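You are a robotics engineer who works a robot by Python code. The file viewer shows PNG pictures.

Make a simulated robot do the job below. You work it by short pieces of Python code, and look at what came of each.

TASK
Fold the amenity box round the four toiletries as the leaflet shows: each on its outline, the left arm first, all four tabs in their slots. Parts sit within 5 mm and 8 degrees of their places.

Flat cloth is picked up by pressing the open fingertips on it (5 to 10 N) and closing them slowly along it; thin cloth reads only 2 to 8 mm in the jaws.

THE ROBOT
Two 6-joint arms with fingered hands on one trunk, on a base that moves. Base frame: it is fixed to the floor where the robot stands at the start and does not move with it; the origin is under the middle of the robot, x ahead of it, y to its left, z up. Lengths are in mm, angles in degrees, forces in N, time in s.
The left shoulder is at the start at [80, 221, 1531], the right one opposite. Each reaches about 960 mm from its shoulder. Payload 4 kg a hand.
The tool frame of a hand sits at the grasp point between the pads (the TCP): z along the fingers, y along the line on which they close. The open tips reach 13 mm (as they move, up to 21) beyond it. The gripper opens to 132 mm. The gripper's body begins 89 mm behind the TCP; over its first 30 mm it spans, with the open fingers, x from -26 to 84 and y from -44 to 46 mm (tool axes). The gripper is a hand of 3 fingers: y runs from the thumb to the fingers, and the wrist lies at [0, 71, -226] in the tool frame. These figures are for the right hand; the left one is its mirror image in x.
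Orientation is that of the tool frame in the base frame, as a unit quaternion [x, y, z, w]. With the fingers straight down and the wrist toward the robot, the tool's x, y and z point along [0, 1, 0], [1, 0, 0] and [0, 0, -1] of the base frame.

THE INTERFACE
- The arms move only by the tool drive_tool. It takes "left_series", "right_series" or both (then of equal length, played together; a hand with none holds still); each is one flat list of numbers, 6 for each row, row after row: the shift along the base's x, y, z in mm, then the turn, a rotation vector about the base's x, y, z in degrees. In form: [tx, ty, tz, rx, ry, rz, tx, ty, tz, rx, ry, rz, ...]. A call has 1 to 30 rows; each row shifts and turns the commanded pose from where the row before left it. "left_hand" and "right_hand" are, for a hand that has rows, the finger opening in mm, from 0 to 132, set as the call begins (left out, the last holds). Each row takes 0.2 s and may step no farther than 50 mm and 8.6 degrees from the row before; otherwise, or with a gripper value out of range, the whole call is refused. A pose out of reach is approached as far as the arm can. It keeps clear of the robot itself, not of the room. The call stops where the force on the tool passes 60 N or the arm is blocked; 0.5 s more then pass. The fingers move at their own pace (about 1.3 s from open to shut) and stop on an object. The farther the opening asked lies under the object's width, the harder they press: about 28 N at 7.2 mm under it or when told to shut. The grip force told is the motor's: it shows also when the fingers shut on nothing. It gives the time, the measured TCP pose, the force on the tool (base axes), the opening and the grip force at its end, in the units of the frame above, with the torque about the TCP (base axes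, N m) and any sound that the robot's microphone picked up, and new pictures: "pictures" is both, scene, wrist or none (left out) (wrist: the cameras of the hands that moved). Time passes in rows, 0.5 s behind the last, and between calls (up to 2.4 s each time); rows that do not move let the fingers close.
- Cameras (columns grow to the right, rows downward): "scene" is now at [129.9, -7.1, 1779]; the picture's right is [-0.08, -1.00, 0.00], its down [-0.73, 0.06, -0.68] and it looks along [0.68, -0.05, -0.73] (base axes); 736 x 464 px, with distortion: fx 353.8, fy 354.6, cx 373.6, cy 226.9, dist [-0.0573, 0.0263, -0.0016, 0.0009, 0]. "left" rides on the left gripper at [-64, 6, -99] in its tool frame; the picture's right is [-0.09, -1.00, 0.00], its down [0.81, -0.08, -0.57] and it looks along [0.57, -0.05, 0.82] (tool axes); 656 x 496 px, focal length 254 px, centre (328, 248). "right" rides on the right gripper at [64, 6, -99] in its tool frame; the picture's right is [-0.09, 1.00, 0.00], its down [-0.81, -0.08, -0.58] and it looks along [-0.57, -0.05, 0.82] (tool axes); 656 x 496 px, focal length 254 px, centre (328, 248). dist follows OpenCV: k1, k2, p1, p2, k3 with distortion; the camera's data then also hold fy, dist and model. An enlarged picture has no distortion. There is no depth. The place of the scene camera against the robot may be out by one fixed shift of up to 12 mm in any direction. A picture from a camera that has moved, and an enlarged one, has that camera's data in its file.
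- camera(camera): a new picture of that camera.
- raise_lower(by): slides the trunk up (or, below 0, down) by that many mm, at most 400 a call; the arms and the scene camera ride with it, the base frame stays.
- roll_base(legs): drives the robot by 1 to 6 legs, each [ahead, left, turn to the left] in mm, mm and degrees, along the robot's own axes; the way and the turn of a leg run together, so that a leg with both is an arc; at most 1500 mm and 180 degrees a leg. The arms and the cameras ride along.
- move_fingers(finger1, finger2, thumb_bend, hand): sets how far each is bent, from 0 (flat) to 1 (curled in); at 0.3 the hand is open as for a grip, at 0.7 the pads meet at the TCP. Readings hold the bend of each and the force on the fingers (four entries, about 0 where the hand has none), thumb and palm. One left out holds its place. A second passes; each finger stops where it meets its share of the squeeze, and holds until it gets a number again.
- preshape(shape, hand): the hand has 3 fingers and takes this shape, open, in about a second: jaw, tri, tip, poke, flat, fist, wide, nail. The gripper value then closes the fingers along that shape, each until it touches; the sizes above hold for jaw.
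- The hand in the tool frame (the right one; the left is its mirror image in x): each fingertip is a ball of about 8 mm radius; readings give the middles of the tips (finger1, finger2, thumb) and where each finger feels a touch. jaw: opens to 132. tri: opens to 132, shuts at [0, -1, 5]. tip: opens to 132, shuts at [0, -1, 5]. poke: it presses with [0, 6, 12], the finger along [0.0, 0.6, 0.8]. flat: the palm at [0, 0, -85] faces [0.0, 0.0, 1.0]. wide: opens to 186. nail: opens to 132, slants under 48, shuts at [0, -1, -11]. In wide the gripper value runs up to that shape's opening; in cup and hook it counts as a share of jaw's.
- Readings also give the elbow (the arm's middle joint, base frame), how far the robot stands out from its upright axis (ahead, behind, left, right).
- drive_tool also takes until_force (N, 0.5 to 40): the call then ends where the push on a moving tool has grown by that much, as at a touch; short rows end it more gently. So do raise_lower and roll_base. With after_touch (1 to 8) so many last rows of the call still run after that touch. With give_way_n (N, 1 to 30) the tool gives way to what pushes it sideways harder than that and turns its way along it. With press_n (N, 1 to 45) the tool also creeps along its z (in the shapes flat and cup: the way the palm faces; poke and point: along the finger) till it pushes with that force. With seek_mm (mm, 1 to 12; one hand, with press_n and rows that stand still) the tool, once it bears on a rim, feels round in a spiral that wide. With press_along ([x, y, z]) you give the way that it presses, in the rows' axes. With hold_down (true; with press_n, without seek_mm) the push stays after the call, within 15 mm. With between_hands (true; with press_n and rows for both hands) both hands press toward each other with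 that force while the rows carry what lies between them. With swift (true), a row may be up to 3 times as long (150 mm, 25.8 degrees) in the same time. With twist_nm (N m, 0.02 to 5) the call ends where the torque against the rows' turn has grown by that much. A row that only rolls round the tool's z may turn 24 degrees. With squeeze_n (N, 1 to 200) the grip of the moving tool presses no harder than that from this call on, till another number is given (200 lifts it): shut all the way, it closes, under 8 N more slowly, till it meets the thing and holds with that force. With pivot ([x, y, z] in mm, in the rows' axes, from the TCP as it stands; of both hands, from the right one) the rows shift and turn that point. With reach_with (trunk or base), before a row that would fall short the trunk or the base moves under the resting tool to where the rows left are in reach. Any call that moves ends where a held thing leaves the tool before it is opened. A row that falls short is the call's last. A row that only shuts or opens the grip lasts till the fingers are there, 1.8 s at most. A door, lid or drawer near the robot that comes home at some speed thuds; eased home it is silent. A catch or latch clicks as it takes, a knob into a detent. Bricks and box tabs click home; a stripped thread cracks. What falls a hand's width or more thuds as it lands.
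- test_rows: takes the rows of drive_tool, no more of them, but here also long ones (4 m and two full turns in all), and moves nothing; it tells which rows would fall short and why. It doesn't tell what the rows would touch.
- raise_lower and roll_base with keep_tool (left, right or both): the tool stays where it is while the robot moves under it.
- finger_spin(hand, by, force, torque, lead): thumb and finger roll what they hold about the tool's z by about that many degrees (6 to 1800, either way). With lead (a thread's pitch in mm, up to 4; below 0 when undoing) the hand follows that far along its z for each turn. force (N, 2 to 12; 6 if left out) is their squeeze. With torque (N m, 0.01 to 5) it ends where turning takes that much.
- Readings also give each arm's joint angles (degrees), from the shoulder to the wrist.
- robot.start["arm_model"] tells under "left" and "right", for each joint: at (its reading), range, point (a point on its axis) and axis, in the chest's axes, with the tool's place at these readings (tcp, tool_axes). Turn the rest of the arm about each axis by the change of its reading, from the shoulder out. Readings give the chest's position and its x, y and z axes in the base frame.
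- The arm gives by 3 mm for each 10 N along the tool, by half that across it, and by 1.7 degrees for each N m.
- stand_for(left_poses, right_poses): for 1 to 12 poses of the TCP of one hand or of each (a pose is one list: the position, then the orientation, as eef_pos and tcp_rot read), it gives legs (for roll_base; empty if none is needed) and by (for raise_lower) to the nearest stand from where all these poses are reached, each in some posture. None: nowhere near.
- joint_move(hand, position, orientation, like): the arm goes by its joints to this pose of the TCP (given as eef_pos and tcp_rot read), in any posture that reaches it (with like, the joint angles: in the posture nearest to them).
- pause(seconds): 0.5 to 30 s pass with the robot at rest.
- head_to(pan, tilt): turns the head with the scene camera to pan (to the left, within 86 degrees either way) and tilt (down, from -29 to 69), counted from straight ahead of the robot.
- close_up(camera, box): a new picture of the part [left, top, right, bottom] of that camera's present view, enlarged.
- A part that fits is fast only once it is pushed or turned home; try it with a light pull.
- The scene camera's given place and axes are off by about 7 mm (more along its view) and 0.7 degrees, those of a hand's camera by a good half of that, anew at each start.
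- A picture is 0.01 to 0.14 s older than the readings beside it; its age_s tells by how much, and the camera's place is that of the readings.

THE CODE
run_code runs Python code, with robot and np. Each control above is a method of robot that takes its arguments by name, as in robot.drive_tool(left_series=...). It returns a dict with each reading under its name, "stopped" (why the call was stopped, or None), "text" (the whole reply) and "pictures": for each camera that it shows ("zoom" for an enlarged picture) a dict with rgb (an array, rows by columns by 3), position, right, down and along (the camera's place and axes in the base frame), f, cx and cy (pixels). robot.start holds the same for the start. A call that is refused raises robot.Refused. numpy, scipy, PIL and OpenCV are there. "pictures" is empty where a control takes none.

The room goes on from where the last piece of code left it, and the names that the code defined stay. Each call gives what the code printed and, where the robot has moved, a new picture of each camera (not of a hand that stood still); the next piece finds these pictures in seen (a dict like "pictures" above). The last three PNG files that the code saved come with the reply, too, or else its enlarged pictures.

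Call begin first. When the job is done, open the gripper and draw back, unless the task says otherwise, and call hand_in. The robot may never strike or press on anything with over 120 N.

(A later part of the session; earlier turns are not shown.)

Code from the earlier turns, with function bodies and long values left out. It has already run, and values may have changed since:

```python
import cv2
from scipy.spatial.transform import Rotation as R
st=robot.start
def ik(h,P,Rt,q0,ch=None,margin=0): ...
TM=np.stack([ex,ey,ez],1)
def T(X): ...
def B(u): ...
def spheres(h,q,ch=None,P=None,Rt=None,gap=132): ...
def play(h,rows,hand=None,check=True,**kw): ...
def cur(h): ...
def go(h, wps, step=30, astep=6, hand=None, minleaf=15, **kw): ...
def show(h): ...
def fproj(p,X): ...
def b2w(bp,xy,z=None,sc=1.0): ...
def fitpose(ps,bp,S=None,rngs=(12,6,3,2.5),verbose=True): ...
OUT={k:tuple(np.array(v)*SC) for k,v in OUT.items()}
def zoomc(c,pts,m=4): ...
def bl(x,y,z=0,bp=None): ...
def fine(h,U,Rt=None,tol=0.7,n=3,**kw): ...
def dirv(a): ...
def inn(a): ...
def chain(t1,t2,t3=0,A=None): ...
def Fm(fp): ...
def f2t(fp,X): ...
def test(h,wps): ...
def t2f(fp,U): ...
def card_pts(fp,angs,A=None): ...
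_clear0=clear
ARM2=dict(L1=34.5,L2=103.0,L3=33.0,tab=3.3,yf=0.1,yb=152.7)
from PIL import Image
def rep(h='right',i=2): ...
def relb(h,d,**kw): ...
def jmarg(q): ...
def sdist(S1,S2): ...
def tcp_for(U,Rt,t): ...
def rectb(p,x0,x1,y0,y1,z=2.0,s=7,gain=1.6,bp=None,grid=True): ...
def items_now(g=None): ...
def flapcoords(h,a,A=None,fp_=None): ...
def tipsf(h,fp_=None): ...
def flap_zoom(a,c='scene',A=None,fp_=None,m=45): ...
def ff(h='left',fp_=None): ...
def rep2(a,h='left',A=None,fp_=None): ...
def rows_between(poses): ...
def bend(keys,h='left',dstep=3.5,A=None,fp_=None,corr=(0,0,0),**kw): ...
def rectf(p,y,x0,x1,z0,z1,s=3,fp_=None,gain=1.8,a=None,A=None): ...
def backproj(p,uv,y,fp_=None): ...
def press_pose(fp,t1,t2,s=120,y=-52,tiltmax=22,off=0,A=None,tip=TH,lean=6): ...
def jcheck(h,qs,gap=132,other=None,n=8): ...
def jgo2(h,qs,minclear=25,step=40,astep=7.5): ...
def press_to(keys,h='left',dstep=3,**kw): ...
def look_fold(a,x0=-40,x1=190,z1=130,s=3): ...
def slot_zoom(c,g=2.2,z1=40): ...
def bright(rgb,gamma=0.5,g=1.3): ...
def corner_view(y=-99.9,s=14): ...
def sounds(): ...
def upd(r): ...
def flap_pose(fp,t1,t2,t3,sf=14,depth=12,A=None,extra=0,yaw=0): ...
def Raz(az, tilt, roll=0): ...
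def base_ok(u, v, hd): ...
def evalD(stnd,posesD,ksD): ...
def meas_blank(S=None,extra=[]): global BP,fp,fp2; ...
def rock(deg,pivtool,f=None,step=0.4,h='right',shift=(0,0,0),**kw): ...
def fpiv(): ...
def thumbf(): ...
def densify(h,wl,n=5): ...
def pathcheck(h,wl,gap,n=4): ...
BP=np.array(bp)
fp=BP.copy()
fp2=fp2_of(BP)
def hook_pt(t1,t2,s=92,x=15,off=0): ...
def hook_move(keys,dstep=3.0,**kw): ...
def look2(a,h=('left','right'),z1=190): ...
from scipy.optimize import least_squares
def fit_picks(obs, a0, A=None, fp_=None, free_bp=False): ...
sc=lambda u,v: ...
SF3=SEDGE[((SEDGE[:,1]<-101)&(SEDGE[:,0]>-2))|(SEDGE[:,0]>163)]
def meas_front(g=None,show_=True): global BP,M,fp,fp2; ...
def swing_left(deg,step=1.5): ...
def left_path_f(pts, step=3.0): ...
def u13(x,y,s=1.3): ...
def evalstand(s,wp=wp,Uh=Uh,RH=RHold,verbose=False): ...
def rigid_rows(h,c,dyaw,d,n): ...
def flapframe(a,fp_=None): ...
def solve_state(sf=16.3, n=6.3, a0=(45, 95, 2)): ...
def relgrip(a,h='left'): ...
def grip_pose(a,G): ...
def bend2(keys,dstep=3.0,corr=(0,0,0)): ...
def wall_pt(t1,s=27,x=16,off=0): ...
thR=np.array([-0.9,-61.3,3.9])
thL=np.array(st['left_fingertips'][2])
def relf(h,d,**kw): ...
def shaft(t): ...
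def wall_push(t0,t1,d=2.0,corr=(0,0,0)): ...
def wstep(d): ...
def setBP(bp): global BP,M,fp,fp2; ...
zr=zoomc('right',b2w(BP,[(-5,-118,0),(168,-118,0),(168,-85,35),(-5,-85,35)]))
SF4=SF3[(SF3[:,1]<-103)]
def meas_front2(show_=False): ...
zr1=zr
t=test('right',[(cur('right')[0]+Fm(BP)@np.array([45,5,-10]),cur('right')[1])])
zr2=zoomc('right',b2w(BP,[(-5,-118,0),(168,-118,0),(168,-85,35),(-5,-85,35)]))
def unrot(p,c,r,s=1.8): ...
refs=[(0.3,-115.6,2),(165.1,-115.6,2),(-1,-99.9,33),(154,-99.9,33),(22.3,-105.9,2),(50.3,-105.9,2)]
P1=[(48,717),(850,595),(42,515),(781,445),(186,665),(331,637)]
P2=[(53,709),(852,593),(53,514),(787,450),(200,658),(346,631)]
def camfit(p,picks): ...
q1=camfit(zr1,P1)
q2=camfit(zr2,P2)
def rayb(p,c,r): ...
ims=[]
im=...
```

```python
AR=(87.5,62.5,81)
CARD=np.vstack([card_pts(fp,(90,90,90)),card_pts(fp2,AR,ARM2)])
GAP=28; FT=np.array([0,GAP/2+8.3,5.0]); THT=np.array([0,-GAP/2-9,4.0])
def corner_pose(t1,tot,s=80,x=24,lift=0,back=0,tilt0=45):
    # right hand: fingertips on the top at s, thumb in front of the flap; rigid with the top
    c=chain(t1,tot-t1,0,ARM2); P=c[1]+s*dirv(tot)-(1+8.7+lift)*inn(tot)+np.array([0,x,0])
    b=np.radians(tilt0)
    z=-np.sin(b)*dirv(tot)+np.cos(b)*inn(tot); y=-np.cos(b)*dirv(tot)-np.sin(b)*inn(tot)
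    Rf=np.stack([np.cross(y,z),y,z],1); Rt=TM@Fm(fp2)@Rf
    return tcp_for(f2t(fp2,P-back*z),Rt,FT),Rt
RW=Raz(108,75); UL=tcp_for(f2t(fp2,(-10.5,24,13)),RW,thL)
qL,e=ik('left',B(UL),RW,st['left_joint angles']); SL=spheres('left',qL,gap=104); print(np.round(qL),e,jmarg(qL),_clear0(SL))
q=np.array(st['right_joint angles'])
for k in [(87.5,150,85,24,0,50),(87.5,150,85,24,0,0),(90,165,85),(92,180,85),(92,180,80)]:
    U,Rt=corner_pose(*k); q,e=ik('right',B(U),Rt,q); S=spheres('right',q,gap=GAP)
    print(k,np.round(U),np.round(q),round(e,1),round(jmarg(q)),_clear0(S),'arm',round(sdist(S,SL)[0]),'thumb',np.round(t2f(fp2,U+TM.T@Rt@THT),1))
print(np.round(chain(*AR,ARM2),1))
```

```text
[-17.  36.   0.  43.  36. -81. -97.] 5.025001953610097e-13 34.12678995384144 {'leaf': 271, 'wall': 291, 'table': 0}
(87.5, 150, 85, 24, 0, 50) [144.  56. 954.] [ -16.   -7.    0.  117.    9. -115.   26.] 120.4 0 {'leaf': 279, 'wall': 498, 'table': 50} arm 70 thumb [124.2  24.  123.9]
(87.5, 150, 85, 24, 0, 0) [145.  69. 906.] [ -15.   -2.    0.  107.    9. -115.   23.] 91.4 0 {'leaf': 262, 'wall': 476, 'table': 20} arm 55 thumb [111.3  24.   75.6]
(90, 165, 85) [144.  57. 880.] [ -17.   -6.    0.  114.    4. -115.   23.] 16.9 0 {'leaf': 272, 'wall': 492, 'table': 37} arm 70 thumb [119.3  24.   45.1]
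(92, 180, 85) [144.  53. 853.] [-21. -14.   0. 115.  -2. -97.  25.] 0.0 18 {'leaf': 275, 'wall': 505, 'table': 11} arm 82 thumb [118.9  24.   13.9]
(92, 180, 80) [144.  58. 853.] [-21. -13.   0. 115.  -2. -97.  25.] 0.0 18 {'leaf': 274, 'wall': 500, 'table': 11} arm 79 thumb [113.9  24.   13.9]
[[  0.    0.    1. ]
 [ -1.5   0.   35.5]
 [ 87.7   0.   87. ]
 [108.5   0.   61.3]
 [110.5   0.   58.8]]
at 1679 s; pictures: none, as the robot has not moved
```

```python
RP=Raz(104,74)
def top_pt(t1,tot,x=48,off=0):
    s=88-9*np.radians(tot-150); c=chain(t1,tot-t1,0,ARM2)
    return c[1]+s*dirv(tot)-(1+8.8+off)*inn(tot)+np.array([0,x,0])
RN=Raz(-5,76)
def tipspheres(h,U,Rt,tips):
    return np.array([U+TM.T@Rt@np.array(t) for t in tips])
UN=tcp_for(f2t(fp2,(118,76,13.5)),RN,thR); qR,e=ik('right',B(UN),RN,st['right_joint angles']); SR=spheres('right',qR,gap=104)
print('R',np.round(qR),round(e,1),round(jmarg(qR)),_clear0(SR))
q=np.array(st['left_joint angles'])
for k in [(87.5,150,48,25),(87.5,150),(90,165),(92,180)]:
    U=tcp_for(f2t(fp2,top_pt(*k)),RP,thL); q,e=ik('left',B(U),RP,q); S=spheres('left',q,gap=104)
    print(k,np.round(top_pt(*k),1),np.round(q),round(e,1),round(jmarg(q)),_clear0(S),'arm',sdist(S,SR))
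print(np.round([t2f(fp2,X) for X in tipspheres('left',U,RP,[(12,103,-13),(-12,103,-13),(-64,6,-99)])]))
print(np.round([t2f(fp2,X) for X in tipspheres('right',UN,RN,[(12,60,5),(-12,60,5),(64,6,-99)])]))
print(test('right',[(tcp_for(f2t(fp2,(150,76,25)),RN,thR),RN),(UN,RN)]))
```

```text
R [-10. -32.   0. 120.  -3. -53.   6.] 0.0 27 {'leaf': 224, 'wall': 525, 'table': 1}
(87.5, 150, 48, 25) [ 57.3  48.  109.6] [-22.  21.   0.  84.  34. -98. -74.] 0.0 17 {'leaf': 255, 'wall': 374, 'table': 97} arm (np.float64(49.84338622568963), 5, 5)
(87.5, 150) [69.8 48.  88. ] [-23.  18.   0.  84.  34. -95. -76.] 0.0 20 {'leaf': 256, 'wall': 387, 'table': 76} arm (np.float64(48.523784264089585), 5, 5)
(90, 165) [80.2 48.  67.1] [-23.  16.   0.  83.  34. -93. -77.] 0.0 22 {'leaf': 257, 'wall': 397, 'table': 55} arm (np.float64(28.273346594814583), 5, 5)
(92, 180) [84.5 48.  45.3] [-23.  16.   0.  81.  34. -90. -78.] 0.0 25 {'leaf': 256, 'wall': 401, 'table': 33} arm (np.float64(11.293013242048232), 5, 5)
[[ 77.  79. 207.]
 [101.  75. 207.]
 [134. -42. 137.]]
[[ 90.  58. 131.]
 [ 86.  82. 131.]
 [211.  26. 104.]]
(2, 'every row is in reach')
at 1679 s; pictures: scene
```

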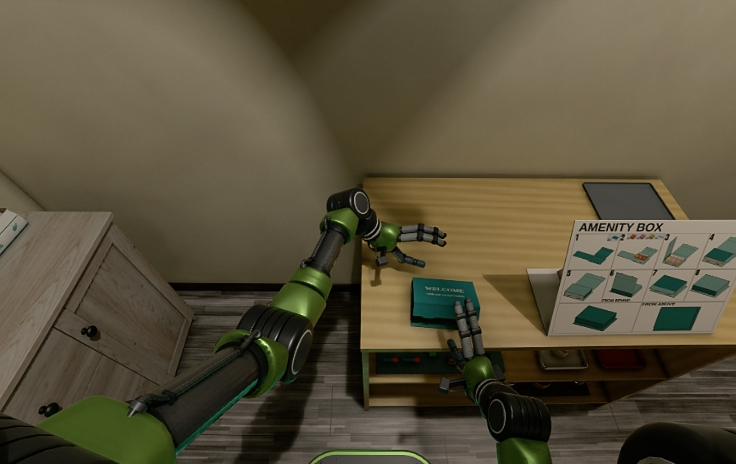

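```python
go('right',[(tcp_for(f2t(fp2,(160,76,28)),RN,thR),RN)],step=10,hand=104)
upd(robot.move_fingers(finger1=0,finger2=0,hand='left'))
thL=np.array(st['left_fingertips'][2]); thR=np.array(st['right_fingertips'][2]); print(st['left_fingertips'],st['right_fingertips'])
U1=tcp_for(f2t(fp2,(-30,25,115)),RP,thL); U2=tcp_for(f2t(fp2,top_pt(87.5,150,48,28)),RP,thL); U3=tcp_for(f2t(fp2,top_pt(87.5,150,48,6)),RP,thL)
pathcheck('left',[(U1,RP),(U2,RP),(U3,RP)],104,n=2)
```

```text
[[-12.4, 103.2, -13.1], [12.2, 104.3, -13.6], [0.1, -60.9, 3.9]] [[11.9, 59.9, 4.4], [-11.8, 59.8, 4.0], [0.0, -61.3, 4.8]]
[166. 189. 963.] [-17.  33.   0.  59.  34. -89. -84.] m 26 {'leaf': 269, 'wall': 288, 'table': 71, 'card': 46} arm 161 tr 338
[169. 185. 995.] [-17.  34.   0.  64.  34. -95. -82.] m 20 {'leaf': 266, 'wall': 285, 'table': 103, 'card': 73} arm 167 tr 339
[177. 141. 993.] [-20.  27.   0.  75.  34. -97. -78.] m 18 {'leaf': 259, 'wall': 329, 'table': 102, 'card': 50} arm 132 tr 308
[185.  98. 992.] [-22.  21.   0.  85.  34. -98. -74.] m 17 {'leaf': 256, 'wall': 373, 'table': 100, 'card': 28} arm 90 tr 280
[184.  92. 982.] [-22.  20.   0.  85.  34. -97. -75.] m 18 {'leaf': 256, 'wall': 378, 'table': 91, 'card': 17} arm 88 tr 276
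[184.  87. 973.] [-23.  19.   0.  84.  34. -96. -75.] m 19 {'leaf': 256, 'wall': 384, 'table': 81, 'card': 7} arm 78 tr 272
True (3, 'every row is in reach')
at 1682 s; pictures: scene, right, left
```

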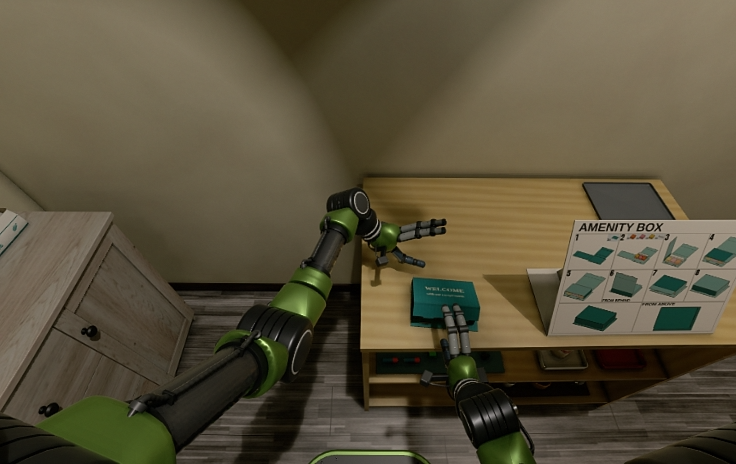

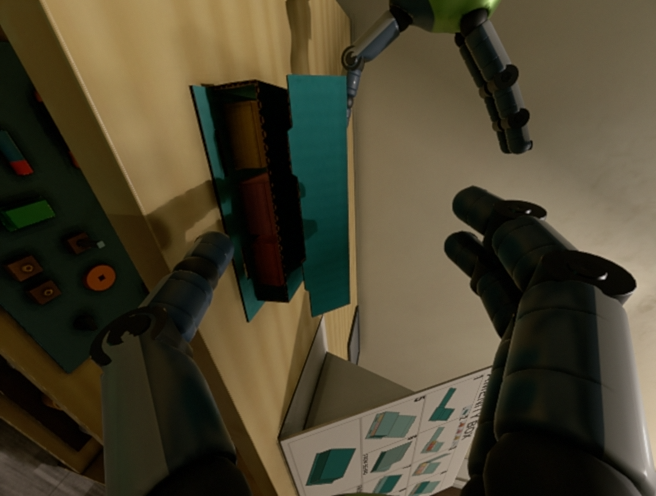

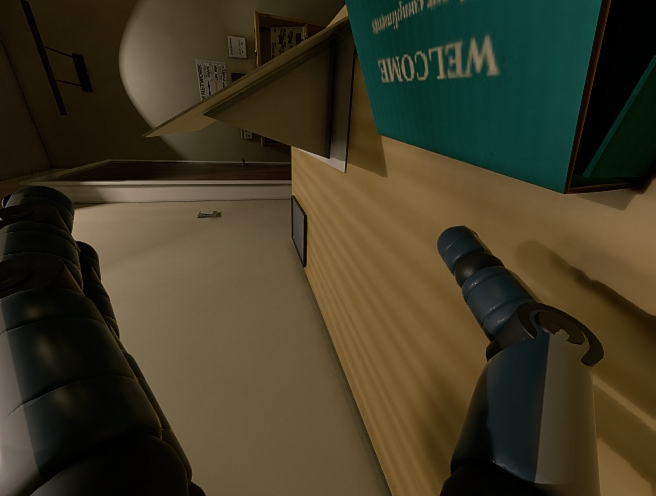

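```python
go('left',[(U1,RP),(U2,RP)],step=25)
go('left',[(U3,RP)],step=6); fine('left',U3,RP)
def top_move(ks,n=None):
    pts=[top_pt(*k) for k in ks]; Mf=TM@Fm(fp2)
    play('left',[np.r_[Mf@(b-a),0,0,0] for a,b in zip(pts[:-1],pts[1:])]); upd(robot.pause(seconds=0.6)); lrep()
def lrep(): print('L tip',np.round(tipsf('left',fp2)[2],1),'F',np.round(ff('left',fp2)[0],1),st['left_finger forces'][4],st['left_touch'] and st['left_touch'][2])
def rrep(): print('R tip',np.round(tipsf('right',fp2)[2],1),'F',np.round(ff('right',fp2)[0],1),st['right_finger forces'][4],st['right_touch'] and st['right_touch'][2])
top_move([(87.5,150,48,o) for o in (6,4,2,0)])
top_move([(87.5+(t-150)*0.12,t) for t in np.linspace(150,160,8)])
top_move([(87.5+(t-150)*0.12,t) for t in np.linspace(160,169,8)])
z=meas_front2(True); print(BP)
zs,pl=look2((89.5,78,81))
```

```text
Traceback (most recent call last):
  File "code249", line 8, in <module>
    top_move([(87.5,150,48,o) for o in (6,4,2,0)])
    ~~~~~~~~^^^^^^^^^^^^^^^^^^^^^^^^^^^^^^^^^^^^^^
  File "code249", line 5, in top_move
    play('left',[np.r_[Mf@(b-a),0,0,0] for a,b in zip(pts[:-1],pts[1:])]); upd(robot.pause(seconds=0.6)); lrep()
                                                                                                          ~~~~^^
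  File "code249", line 6, in lrep
    def lrep(): print('L tip',np.round(tipsf('left',fp2)[2],1),'F',np.round(ff('left',fp2)[0],1),st['left_finger forces'][4],st['left_touch'] and st['left_touch'][2])
                                                                                                                             ~~^^^^^^^^^^^^^^
KeyError: 'left_touch'
at 1688 s; pictures: scene, left
```

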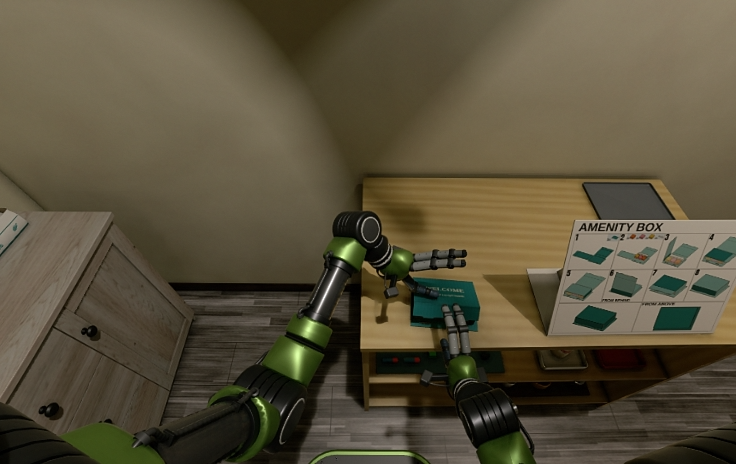

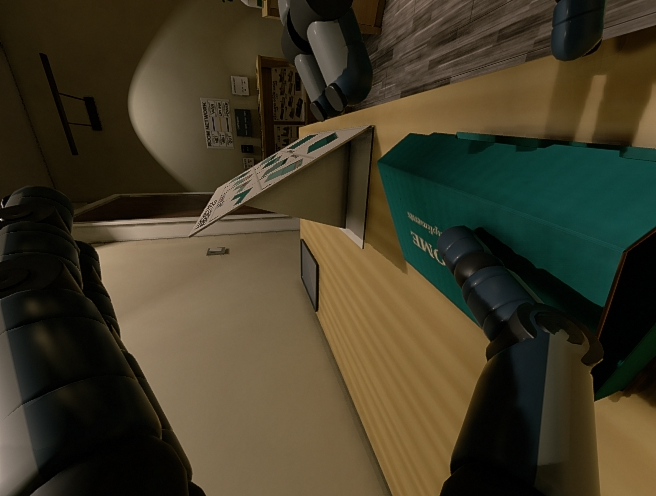

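```python
def hrep(h):
    t=st.get(h+'_touch'); print(h[0].upper(),'tip',np.round(tipsf(h,fp2)[2],1),'F',np.round(ff(h,fp2)[0],1),st[h+'_finger forces'][4],t and t[2])
def lrep(): hrep('left')
def rrep(): hrep('right')
lrep()
top_move([(87.5+(t-150)*0.12,t) for t in np.linspace(150,160,8)])
top_move([(87.5+(t-150)*0.12,t) for t in np.linspace(160,169,8)])
z=meas_front2(True); print(BP)
zs,pl=look2((89.5,78,81))
```

```text
L tip [69.1 48.3 88.3] F [ 0.2  0.1 -0.4] 0.1 None
L tip [76.4 47.2 74.3] F [ 0.1 -0.   0.1] 0.1 None
L tip [80.5 47.  60.9] F [-0.2 -0.1  0.4] 0.3 [-4.3, -66.3, 12.5]
blank [129.27, 159.86, -4.55] n 23 med 0.18
[129.27 159.86  -4.55]
at 1693 s; pictures: scene, left, c.png, a.png, b.png
```

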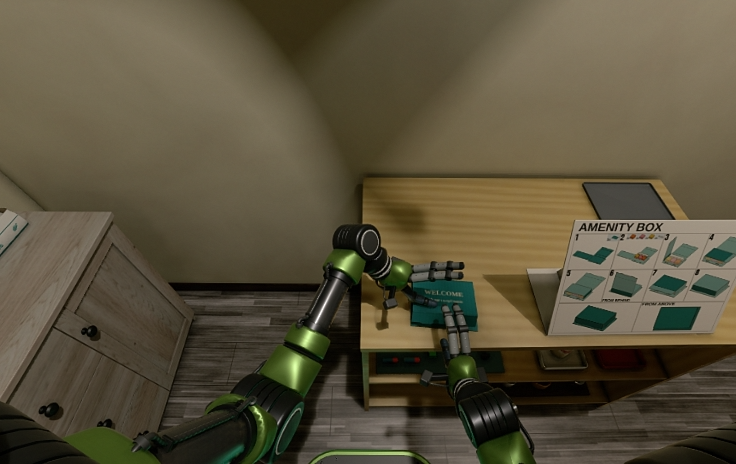

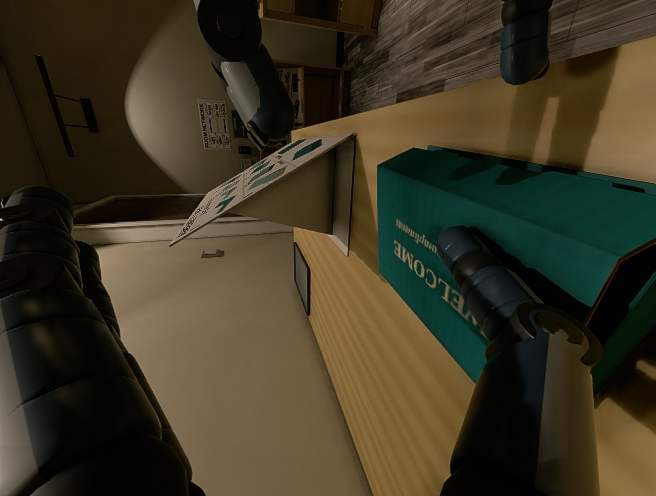

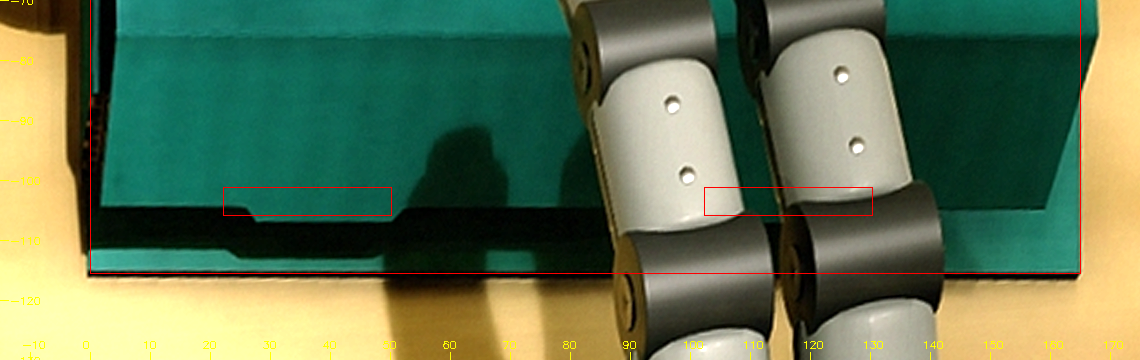

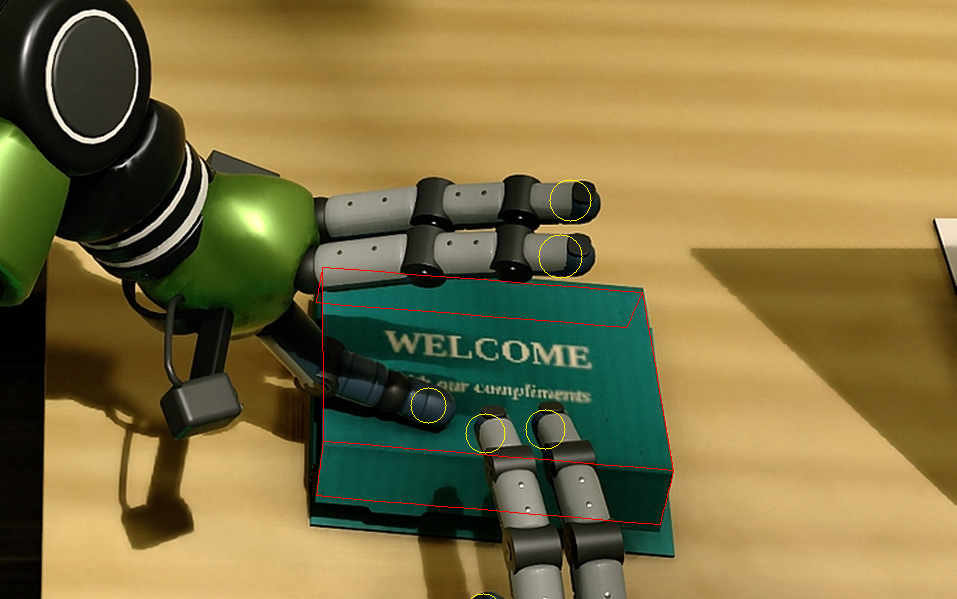

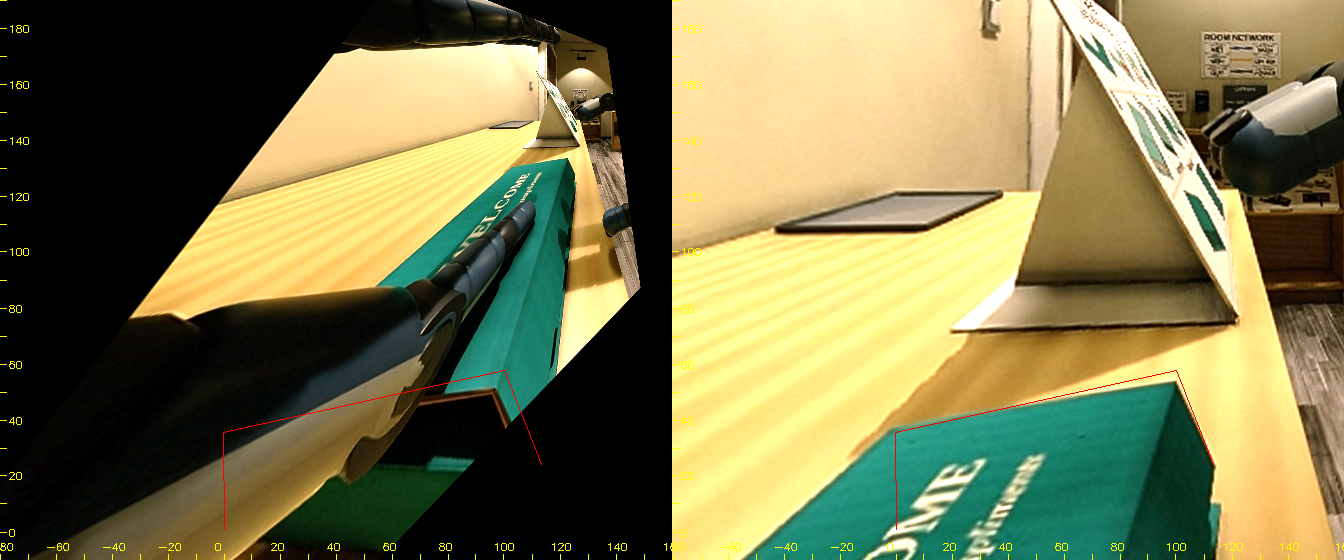

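```python
setBP((129.0,160.1,-4.6))
top_move([(88,t) for t in np.linspace(169,175.5,6)])
UN=tcp_for(f2t(fp2,(130,76,18)),RN,thR)
go('right',[(UN,RN)],step=6); fine('right',UN,RN); upd(robot.pause(seconds=0.5)); rrep(); lrep()
def tabview(name='a.png'):
    zr=zoomc('right',b2w(BP,[(-5,-118,0),(168,-118,0),(168,-95,40),(-5,-95,40)]))
    im=bright(zr['rgb'],0.5,1.8)
    Image.fromarray(np.rot90(im).copy()).resize((int(im.shape[0]*1.8),int(im.shape[1]*1.8)),Image.BICUBIC).save(name)
    zl=zoomc('left',b2w(BP,[(15,-120,0),(168,-120,0),(168,-95,40),(15,-95,40)]))
    Image.fromarray(bright(zl['rgb'],0.5,1.8)).resize((984,744),Image.BICUBIC).save('b.png')
    zs=zoomc('scene',b2w(BP,[(-8,-122,0),(75,-122,0),(75,-90,30),(-8,-90,30)]))
    Image.fromarray(bright(zs['rgb'],0.5,1.8)).save('c.png')
    return zr,zl,zs
zr,zl,zs=tabview()
```

```text
L tip [80.5 45.9 54. ] F [ 0.2 -0.2  0.8] 0.7 [-5.1, -66.6, 10.6]
R tip [130.   75.7  18. ] F [ 0.1 -0.  -0. ] 0.0 None
L tip [80.7 45.4 52. ] F [0.1 0.1 1. ] 0.4 [-4.9, -66.7, 11.6]
at 1698 s; pictures: scene, right, left, a.png, b.png, c.png
```

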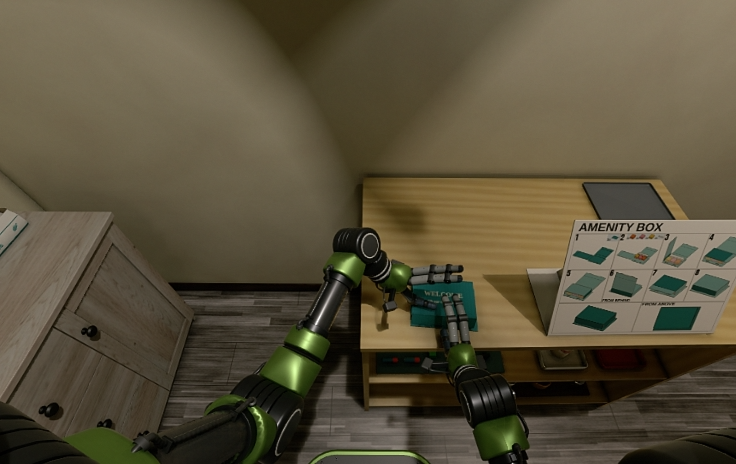

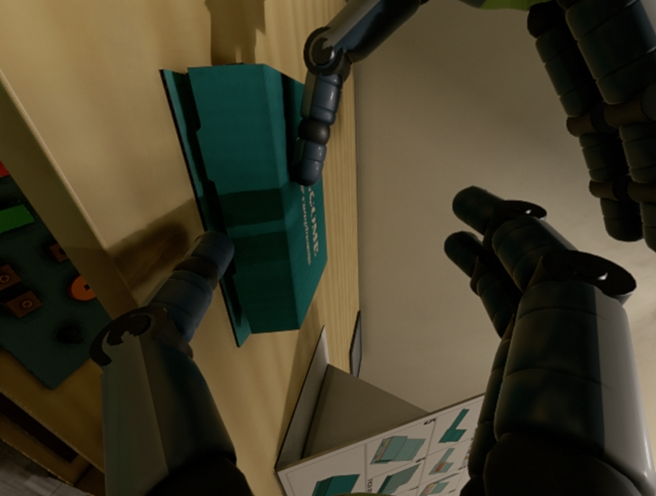

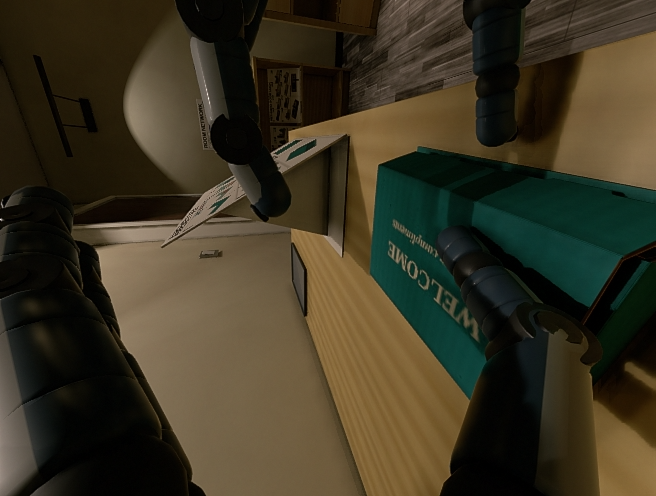

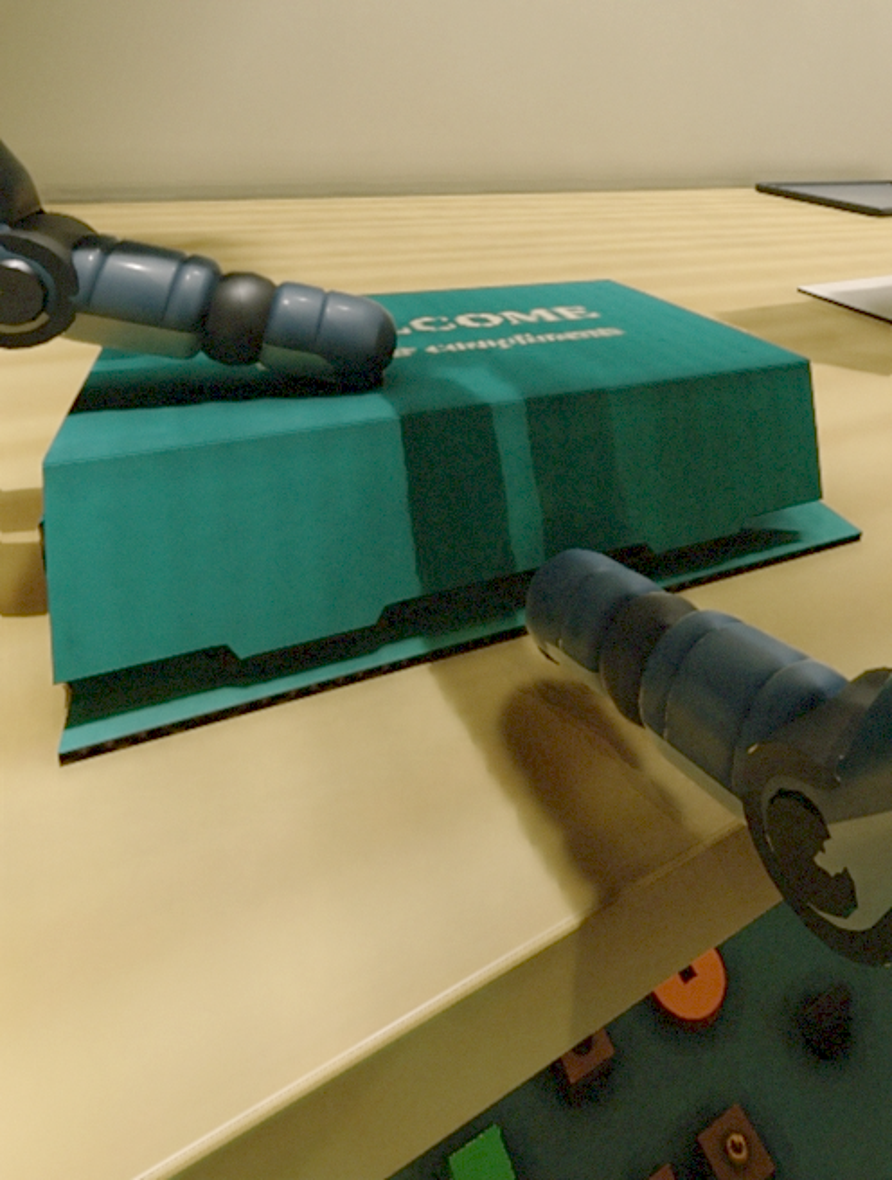

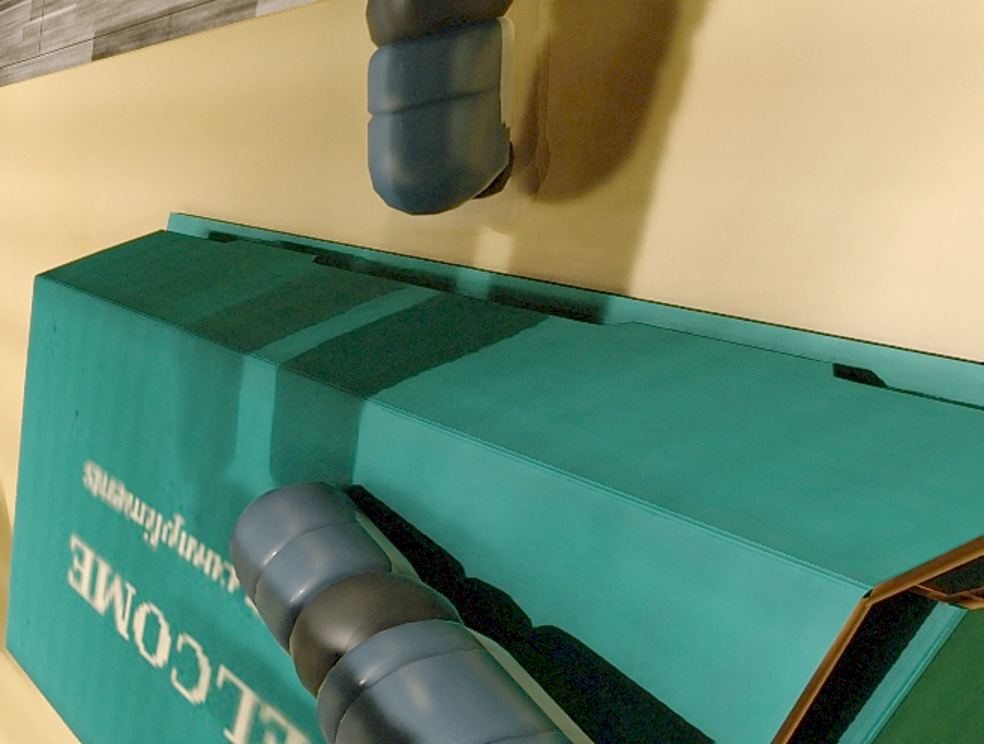

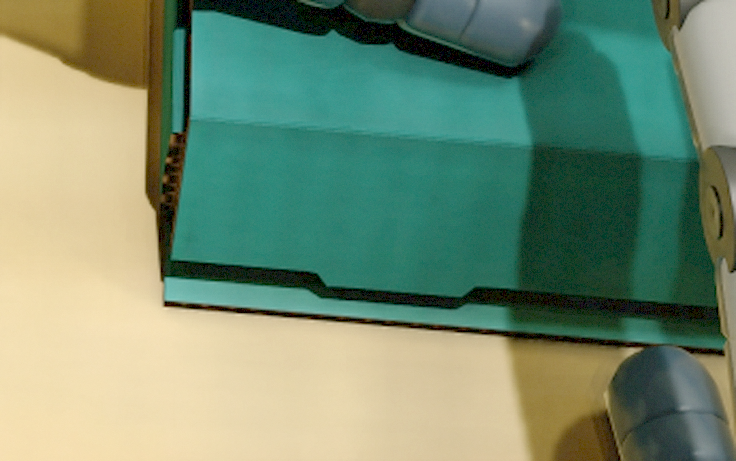

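```python
relf('left',(0,0,-2),step=1,check=False)
relf('right',(-8,0,-1),step=1.5,check=False); upd(robot.pause(seconds=0.5)); rrep(); lrep()
for i in range(2):
    relf('right',(-3,0,0),step=1.0,check=False); upd(robot.pause(seconds=0.5)); rrep(); lrep()
z=meas_front2(False); print(BP)
zr,zl,zs=tabview()
```

```text
R tip [121.5  76.   17.3] F [-0.4  0.3  0.1] 0.0 None
L tip [81.2 48.4 49.9] F [ 0.2 -0.2  0.6] 0.6 [-1.7, -68.6, 9.2]
R tip [120.1  75.5  17.5] F [-0.4 -0.1 -0.1] 0.0 None
L tip [81.2 48.4 49.9] F [ 0.2 -0.6  0.6] 0.6 [-2.5, -68.3, 9.1]
R tip [119.1  75.3  17.4] F [ 0.2 -0.4  0.2] 0.4 [-1.6, -62.2, 12.3]
L tip [81.2 48.4 49.8] F [-0.3 -0.3  0.3] 0.2 None
blank [134.41, 165.74, -6.91] n 14 med 0.10
[134.41 165.74  -6.91]
at 1703 s; pictures: scene, right, a.png, b.png, c.png
```

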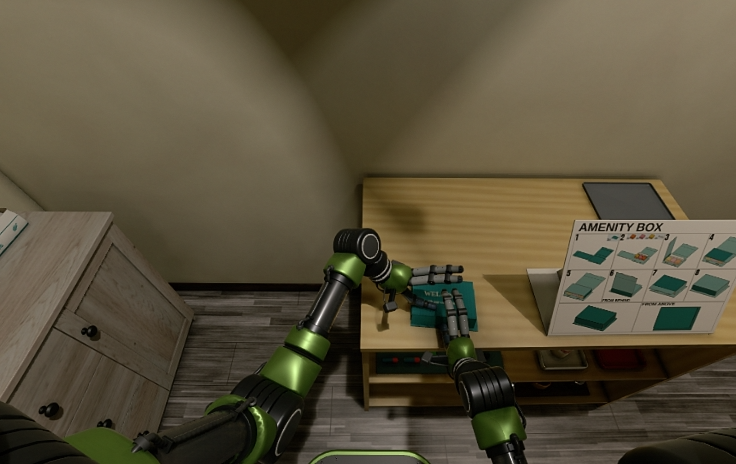

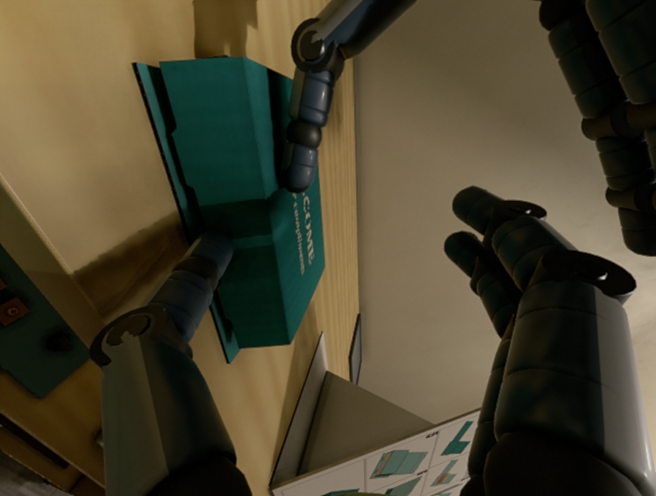

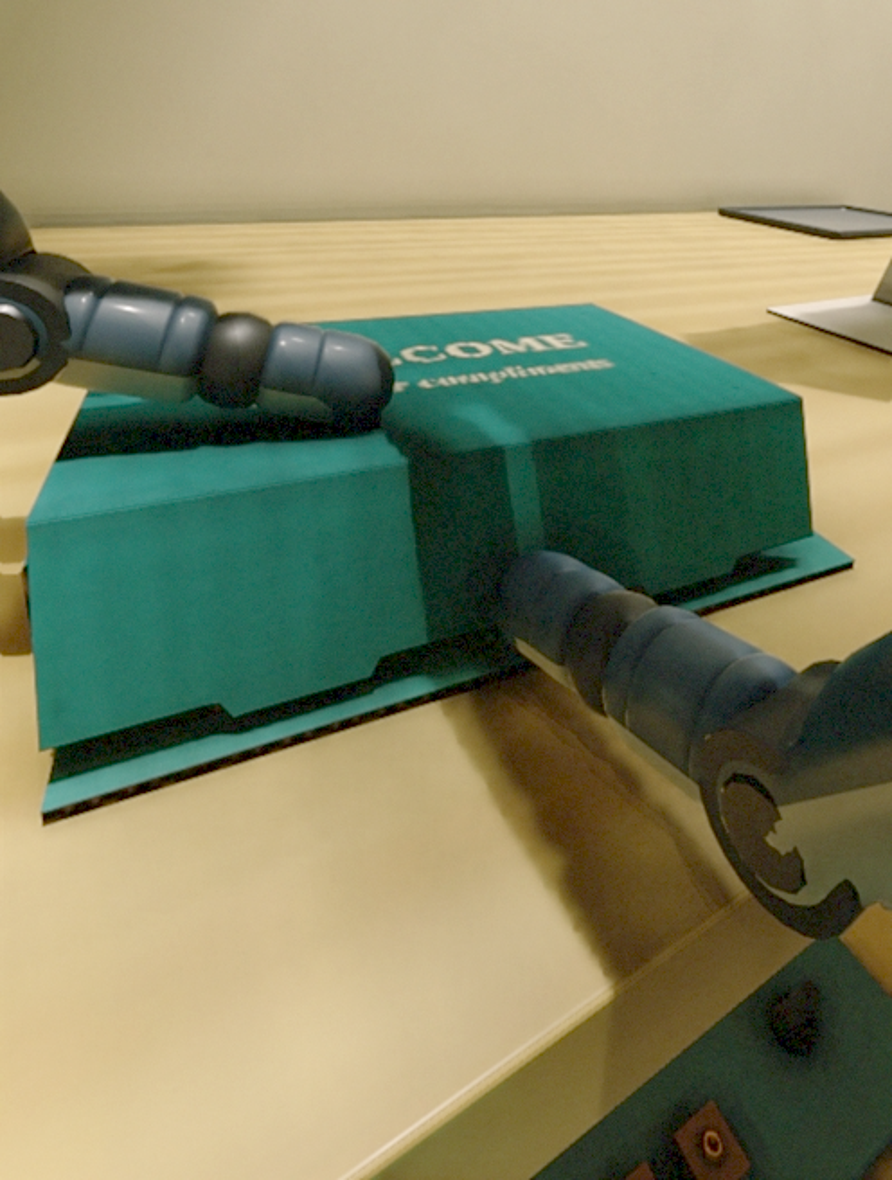

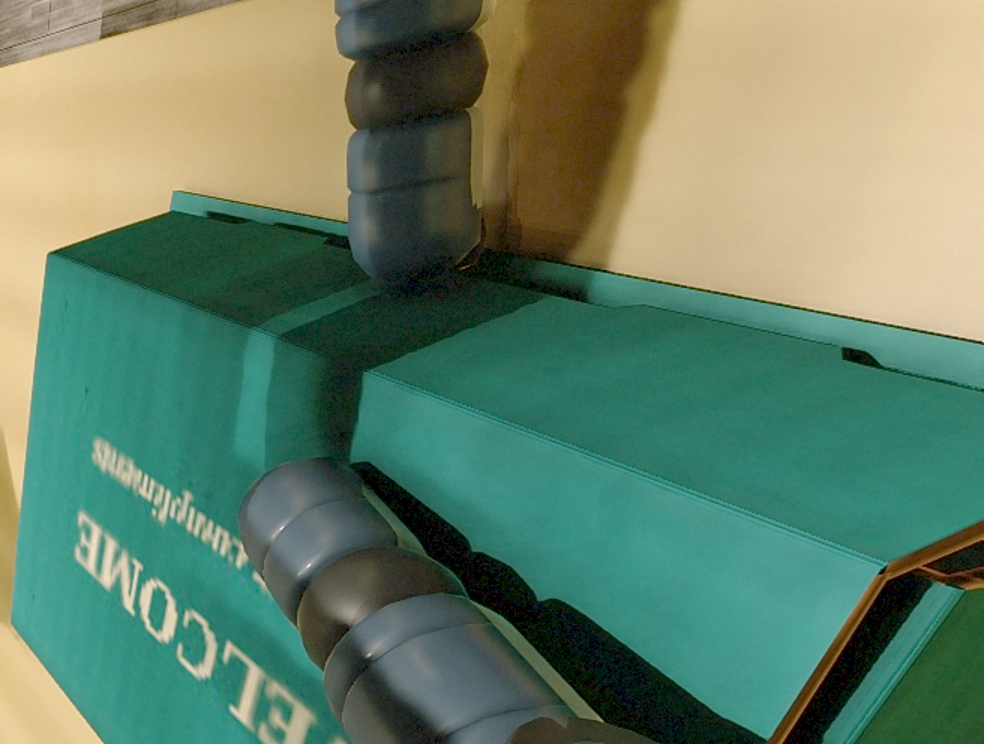

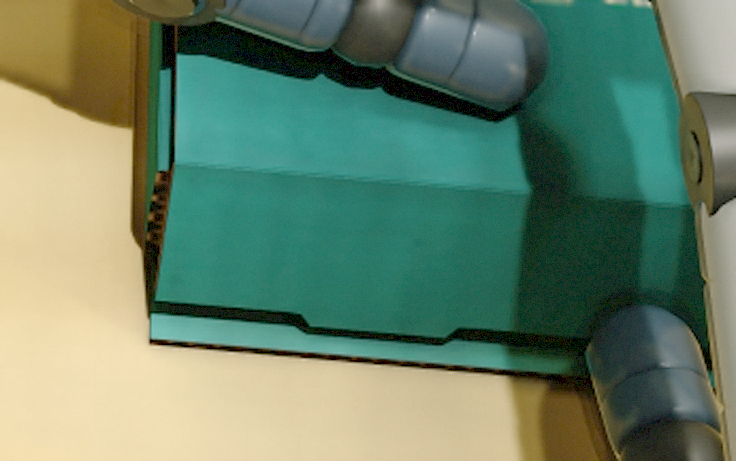

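```python
setBP((129.0,160.1,-4.6))
for i in range(2):
    relf('right',(-2,0,0),step=1.0,check=False); upd(robot.pause(seconds=0.5)); rrep(); lrep()
zr,zl,zs=tabview()
def slotview(zs,name='c.png'):
    p_=dict(zs); p_['rgb']=bright(zs['rgb'],0.45,2.2)
    im=rectb(p_,-6,72,-122,-88,s=14,gain=1.0)
    cv2.rectangle(im,(int((0.3+6)*14),-10),(int((165+6)*14),int((-88+115.6)*14)),(255,0,0),1)
    cv2.rectangle(im,(int((22.3+6)*14),int((-88+101.3)*14)),(int((50.3+6)*14),int((-88+105.9)*14)),(255,0,0),1)
    Image.fromarray(im).save(name)
slotview(zs)
```

```text
R tip [114.9  75.8  18.3] F [ 1.2 -0.1 -0.4] 1.0 [-3.0, -64.2, 12.7]
L tip [81.1 48.4 50. ] F [-0.4 -0.4  0.9] 0.6 [-1.5, -69.3, 8.5]
R tip [113.3  74.7  16.8] F [0.8 0.1 0. ] 1.2 [-3.2, -65.0, 12.6]
L tip [81.1 48.4 49.9] F [-0.   0.2  0.9] 0.8 [-2.3, -68.5, 8.8]
at 1706 s; pictures: scene, right, a.png, b.png, c.png
```

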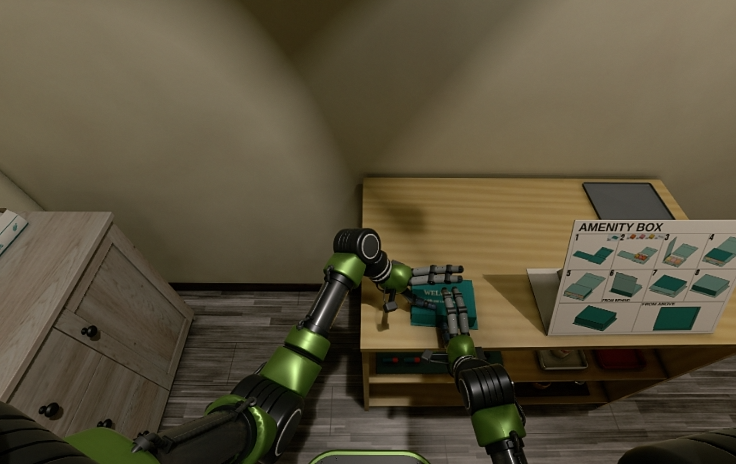

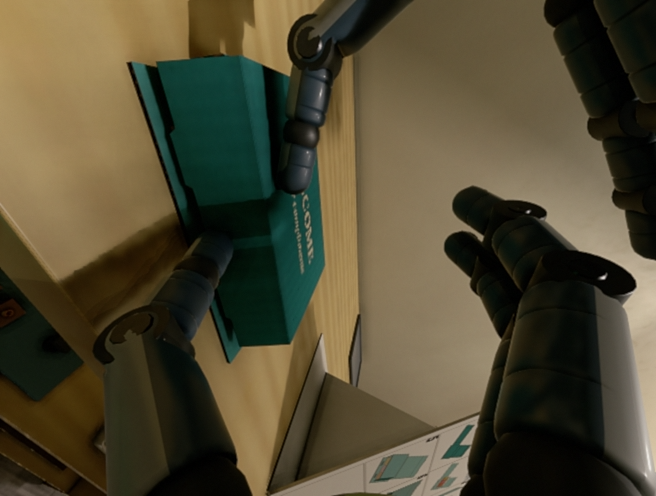

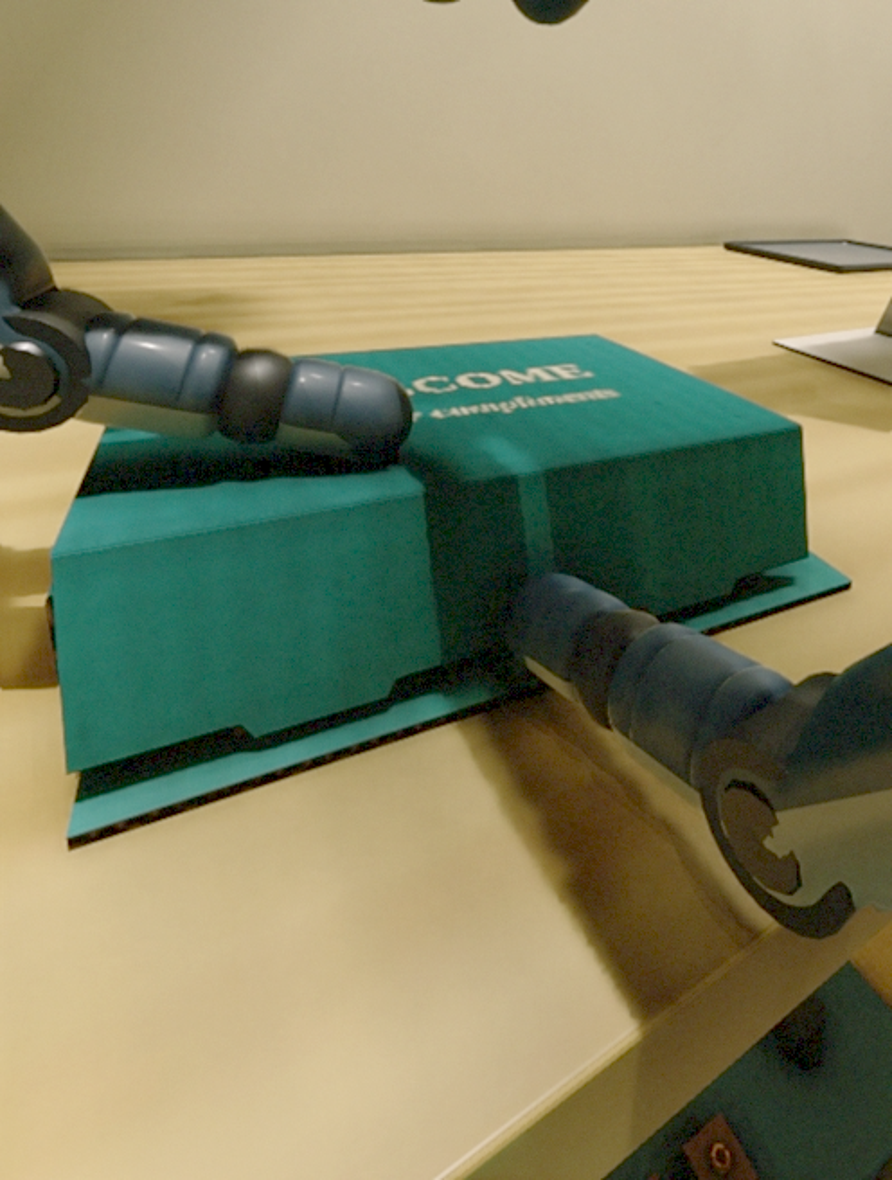

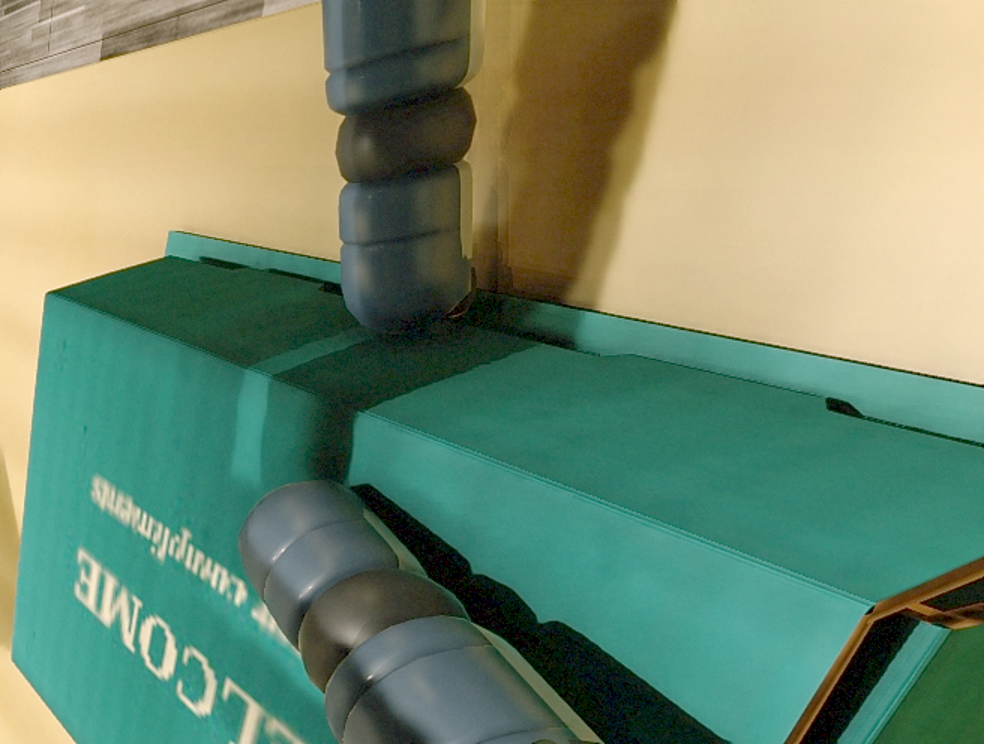

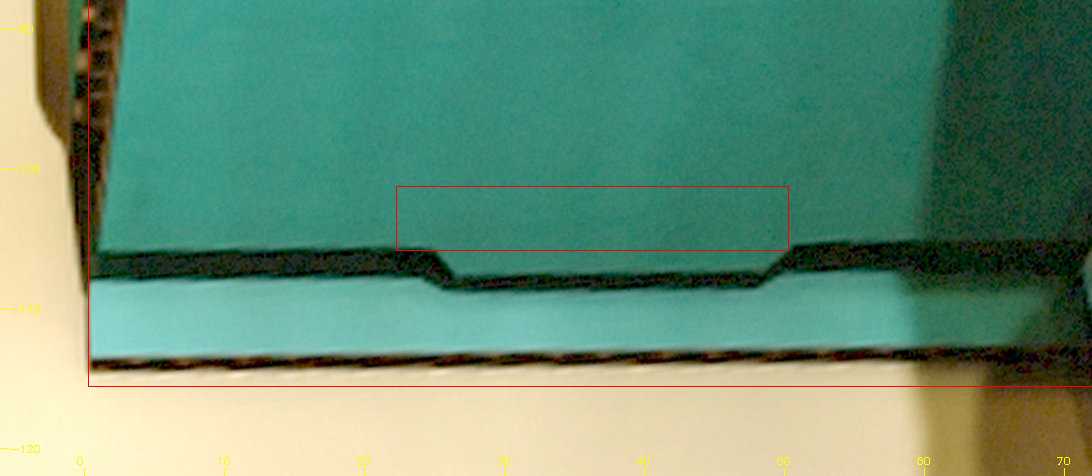

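```python
relf('right',(1.5,0,-2.5),step=1.0,check=False)
for i in range(5):
    relf('left',(0,0,-1.5),step=0.75,check=False); upd(robot.pause(seconds=0.5)); lrep()
    if st['left_finger forces'][4]>2.6: break
rrep()
for i in range(2):
    relf('right',(-2.5,0,0),step=0.8,check=False); upd(robot.pause(seconds=0.5)); rrep(); lrep()
zr,zl,zs=tabview(); slotview(zs)
```

```text
L tip [82.2 47.5 49.6] F [0.1 0.5 0.9] 0.7 [-0.4, -69.2, 7.3]
L tip [81.5 47.8 48.3] F [-0.4  0.5  1.5] 1.5 [-0.6, -68.0, 6.9]
L tip [81.5 48.3 49. ] F [-1.2 -0.6  2. ] 2.3 [-0.5, -67.5, 7.0]
L tip [80.5 47.6 48.6] F [-0.9 -2.   4.6] 5.4 [-0.3, -65.2, 6.6]
R tip [116.6  75.6  15.5] F [-0.3 -0.2  0.2] 0.0 None
R tip [114.1  76.1  16.3] F [ 1.1 -0.1  0.3] 0.1 None
L tip [80.9 48.  49.5] F [-0.4 -1.6  5. ] 5.0 [0.5, -67.1, 7.1]
R tip [114.7  75.6  15.8] F [ 2.9 -0.6  1. ] 2.1 [-4.7, -68.6, 11.9]
L tip [80.3 48.9 48.3] F [-0.7 -1.7  4.3] 4.6 [0.5, -66.4, 6.5]
at 1714 s; pictures: scene, left, a.png, b.png, c.png
```

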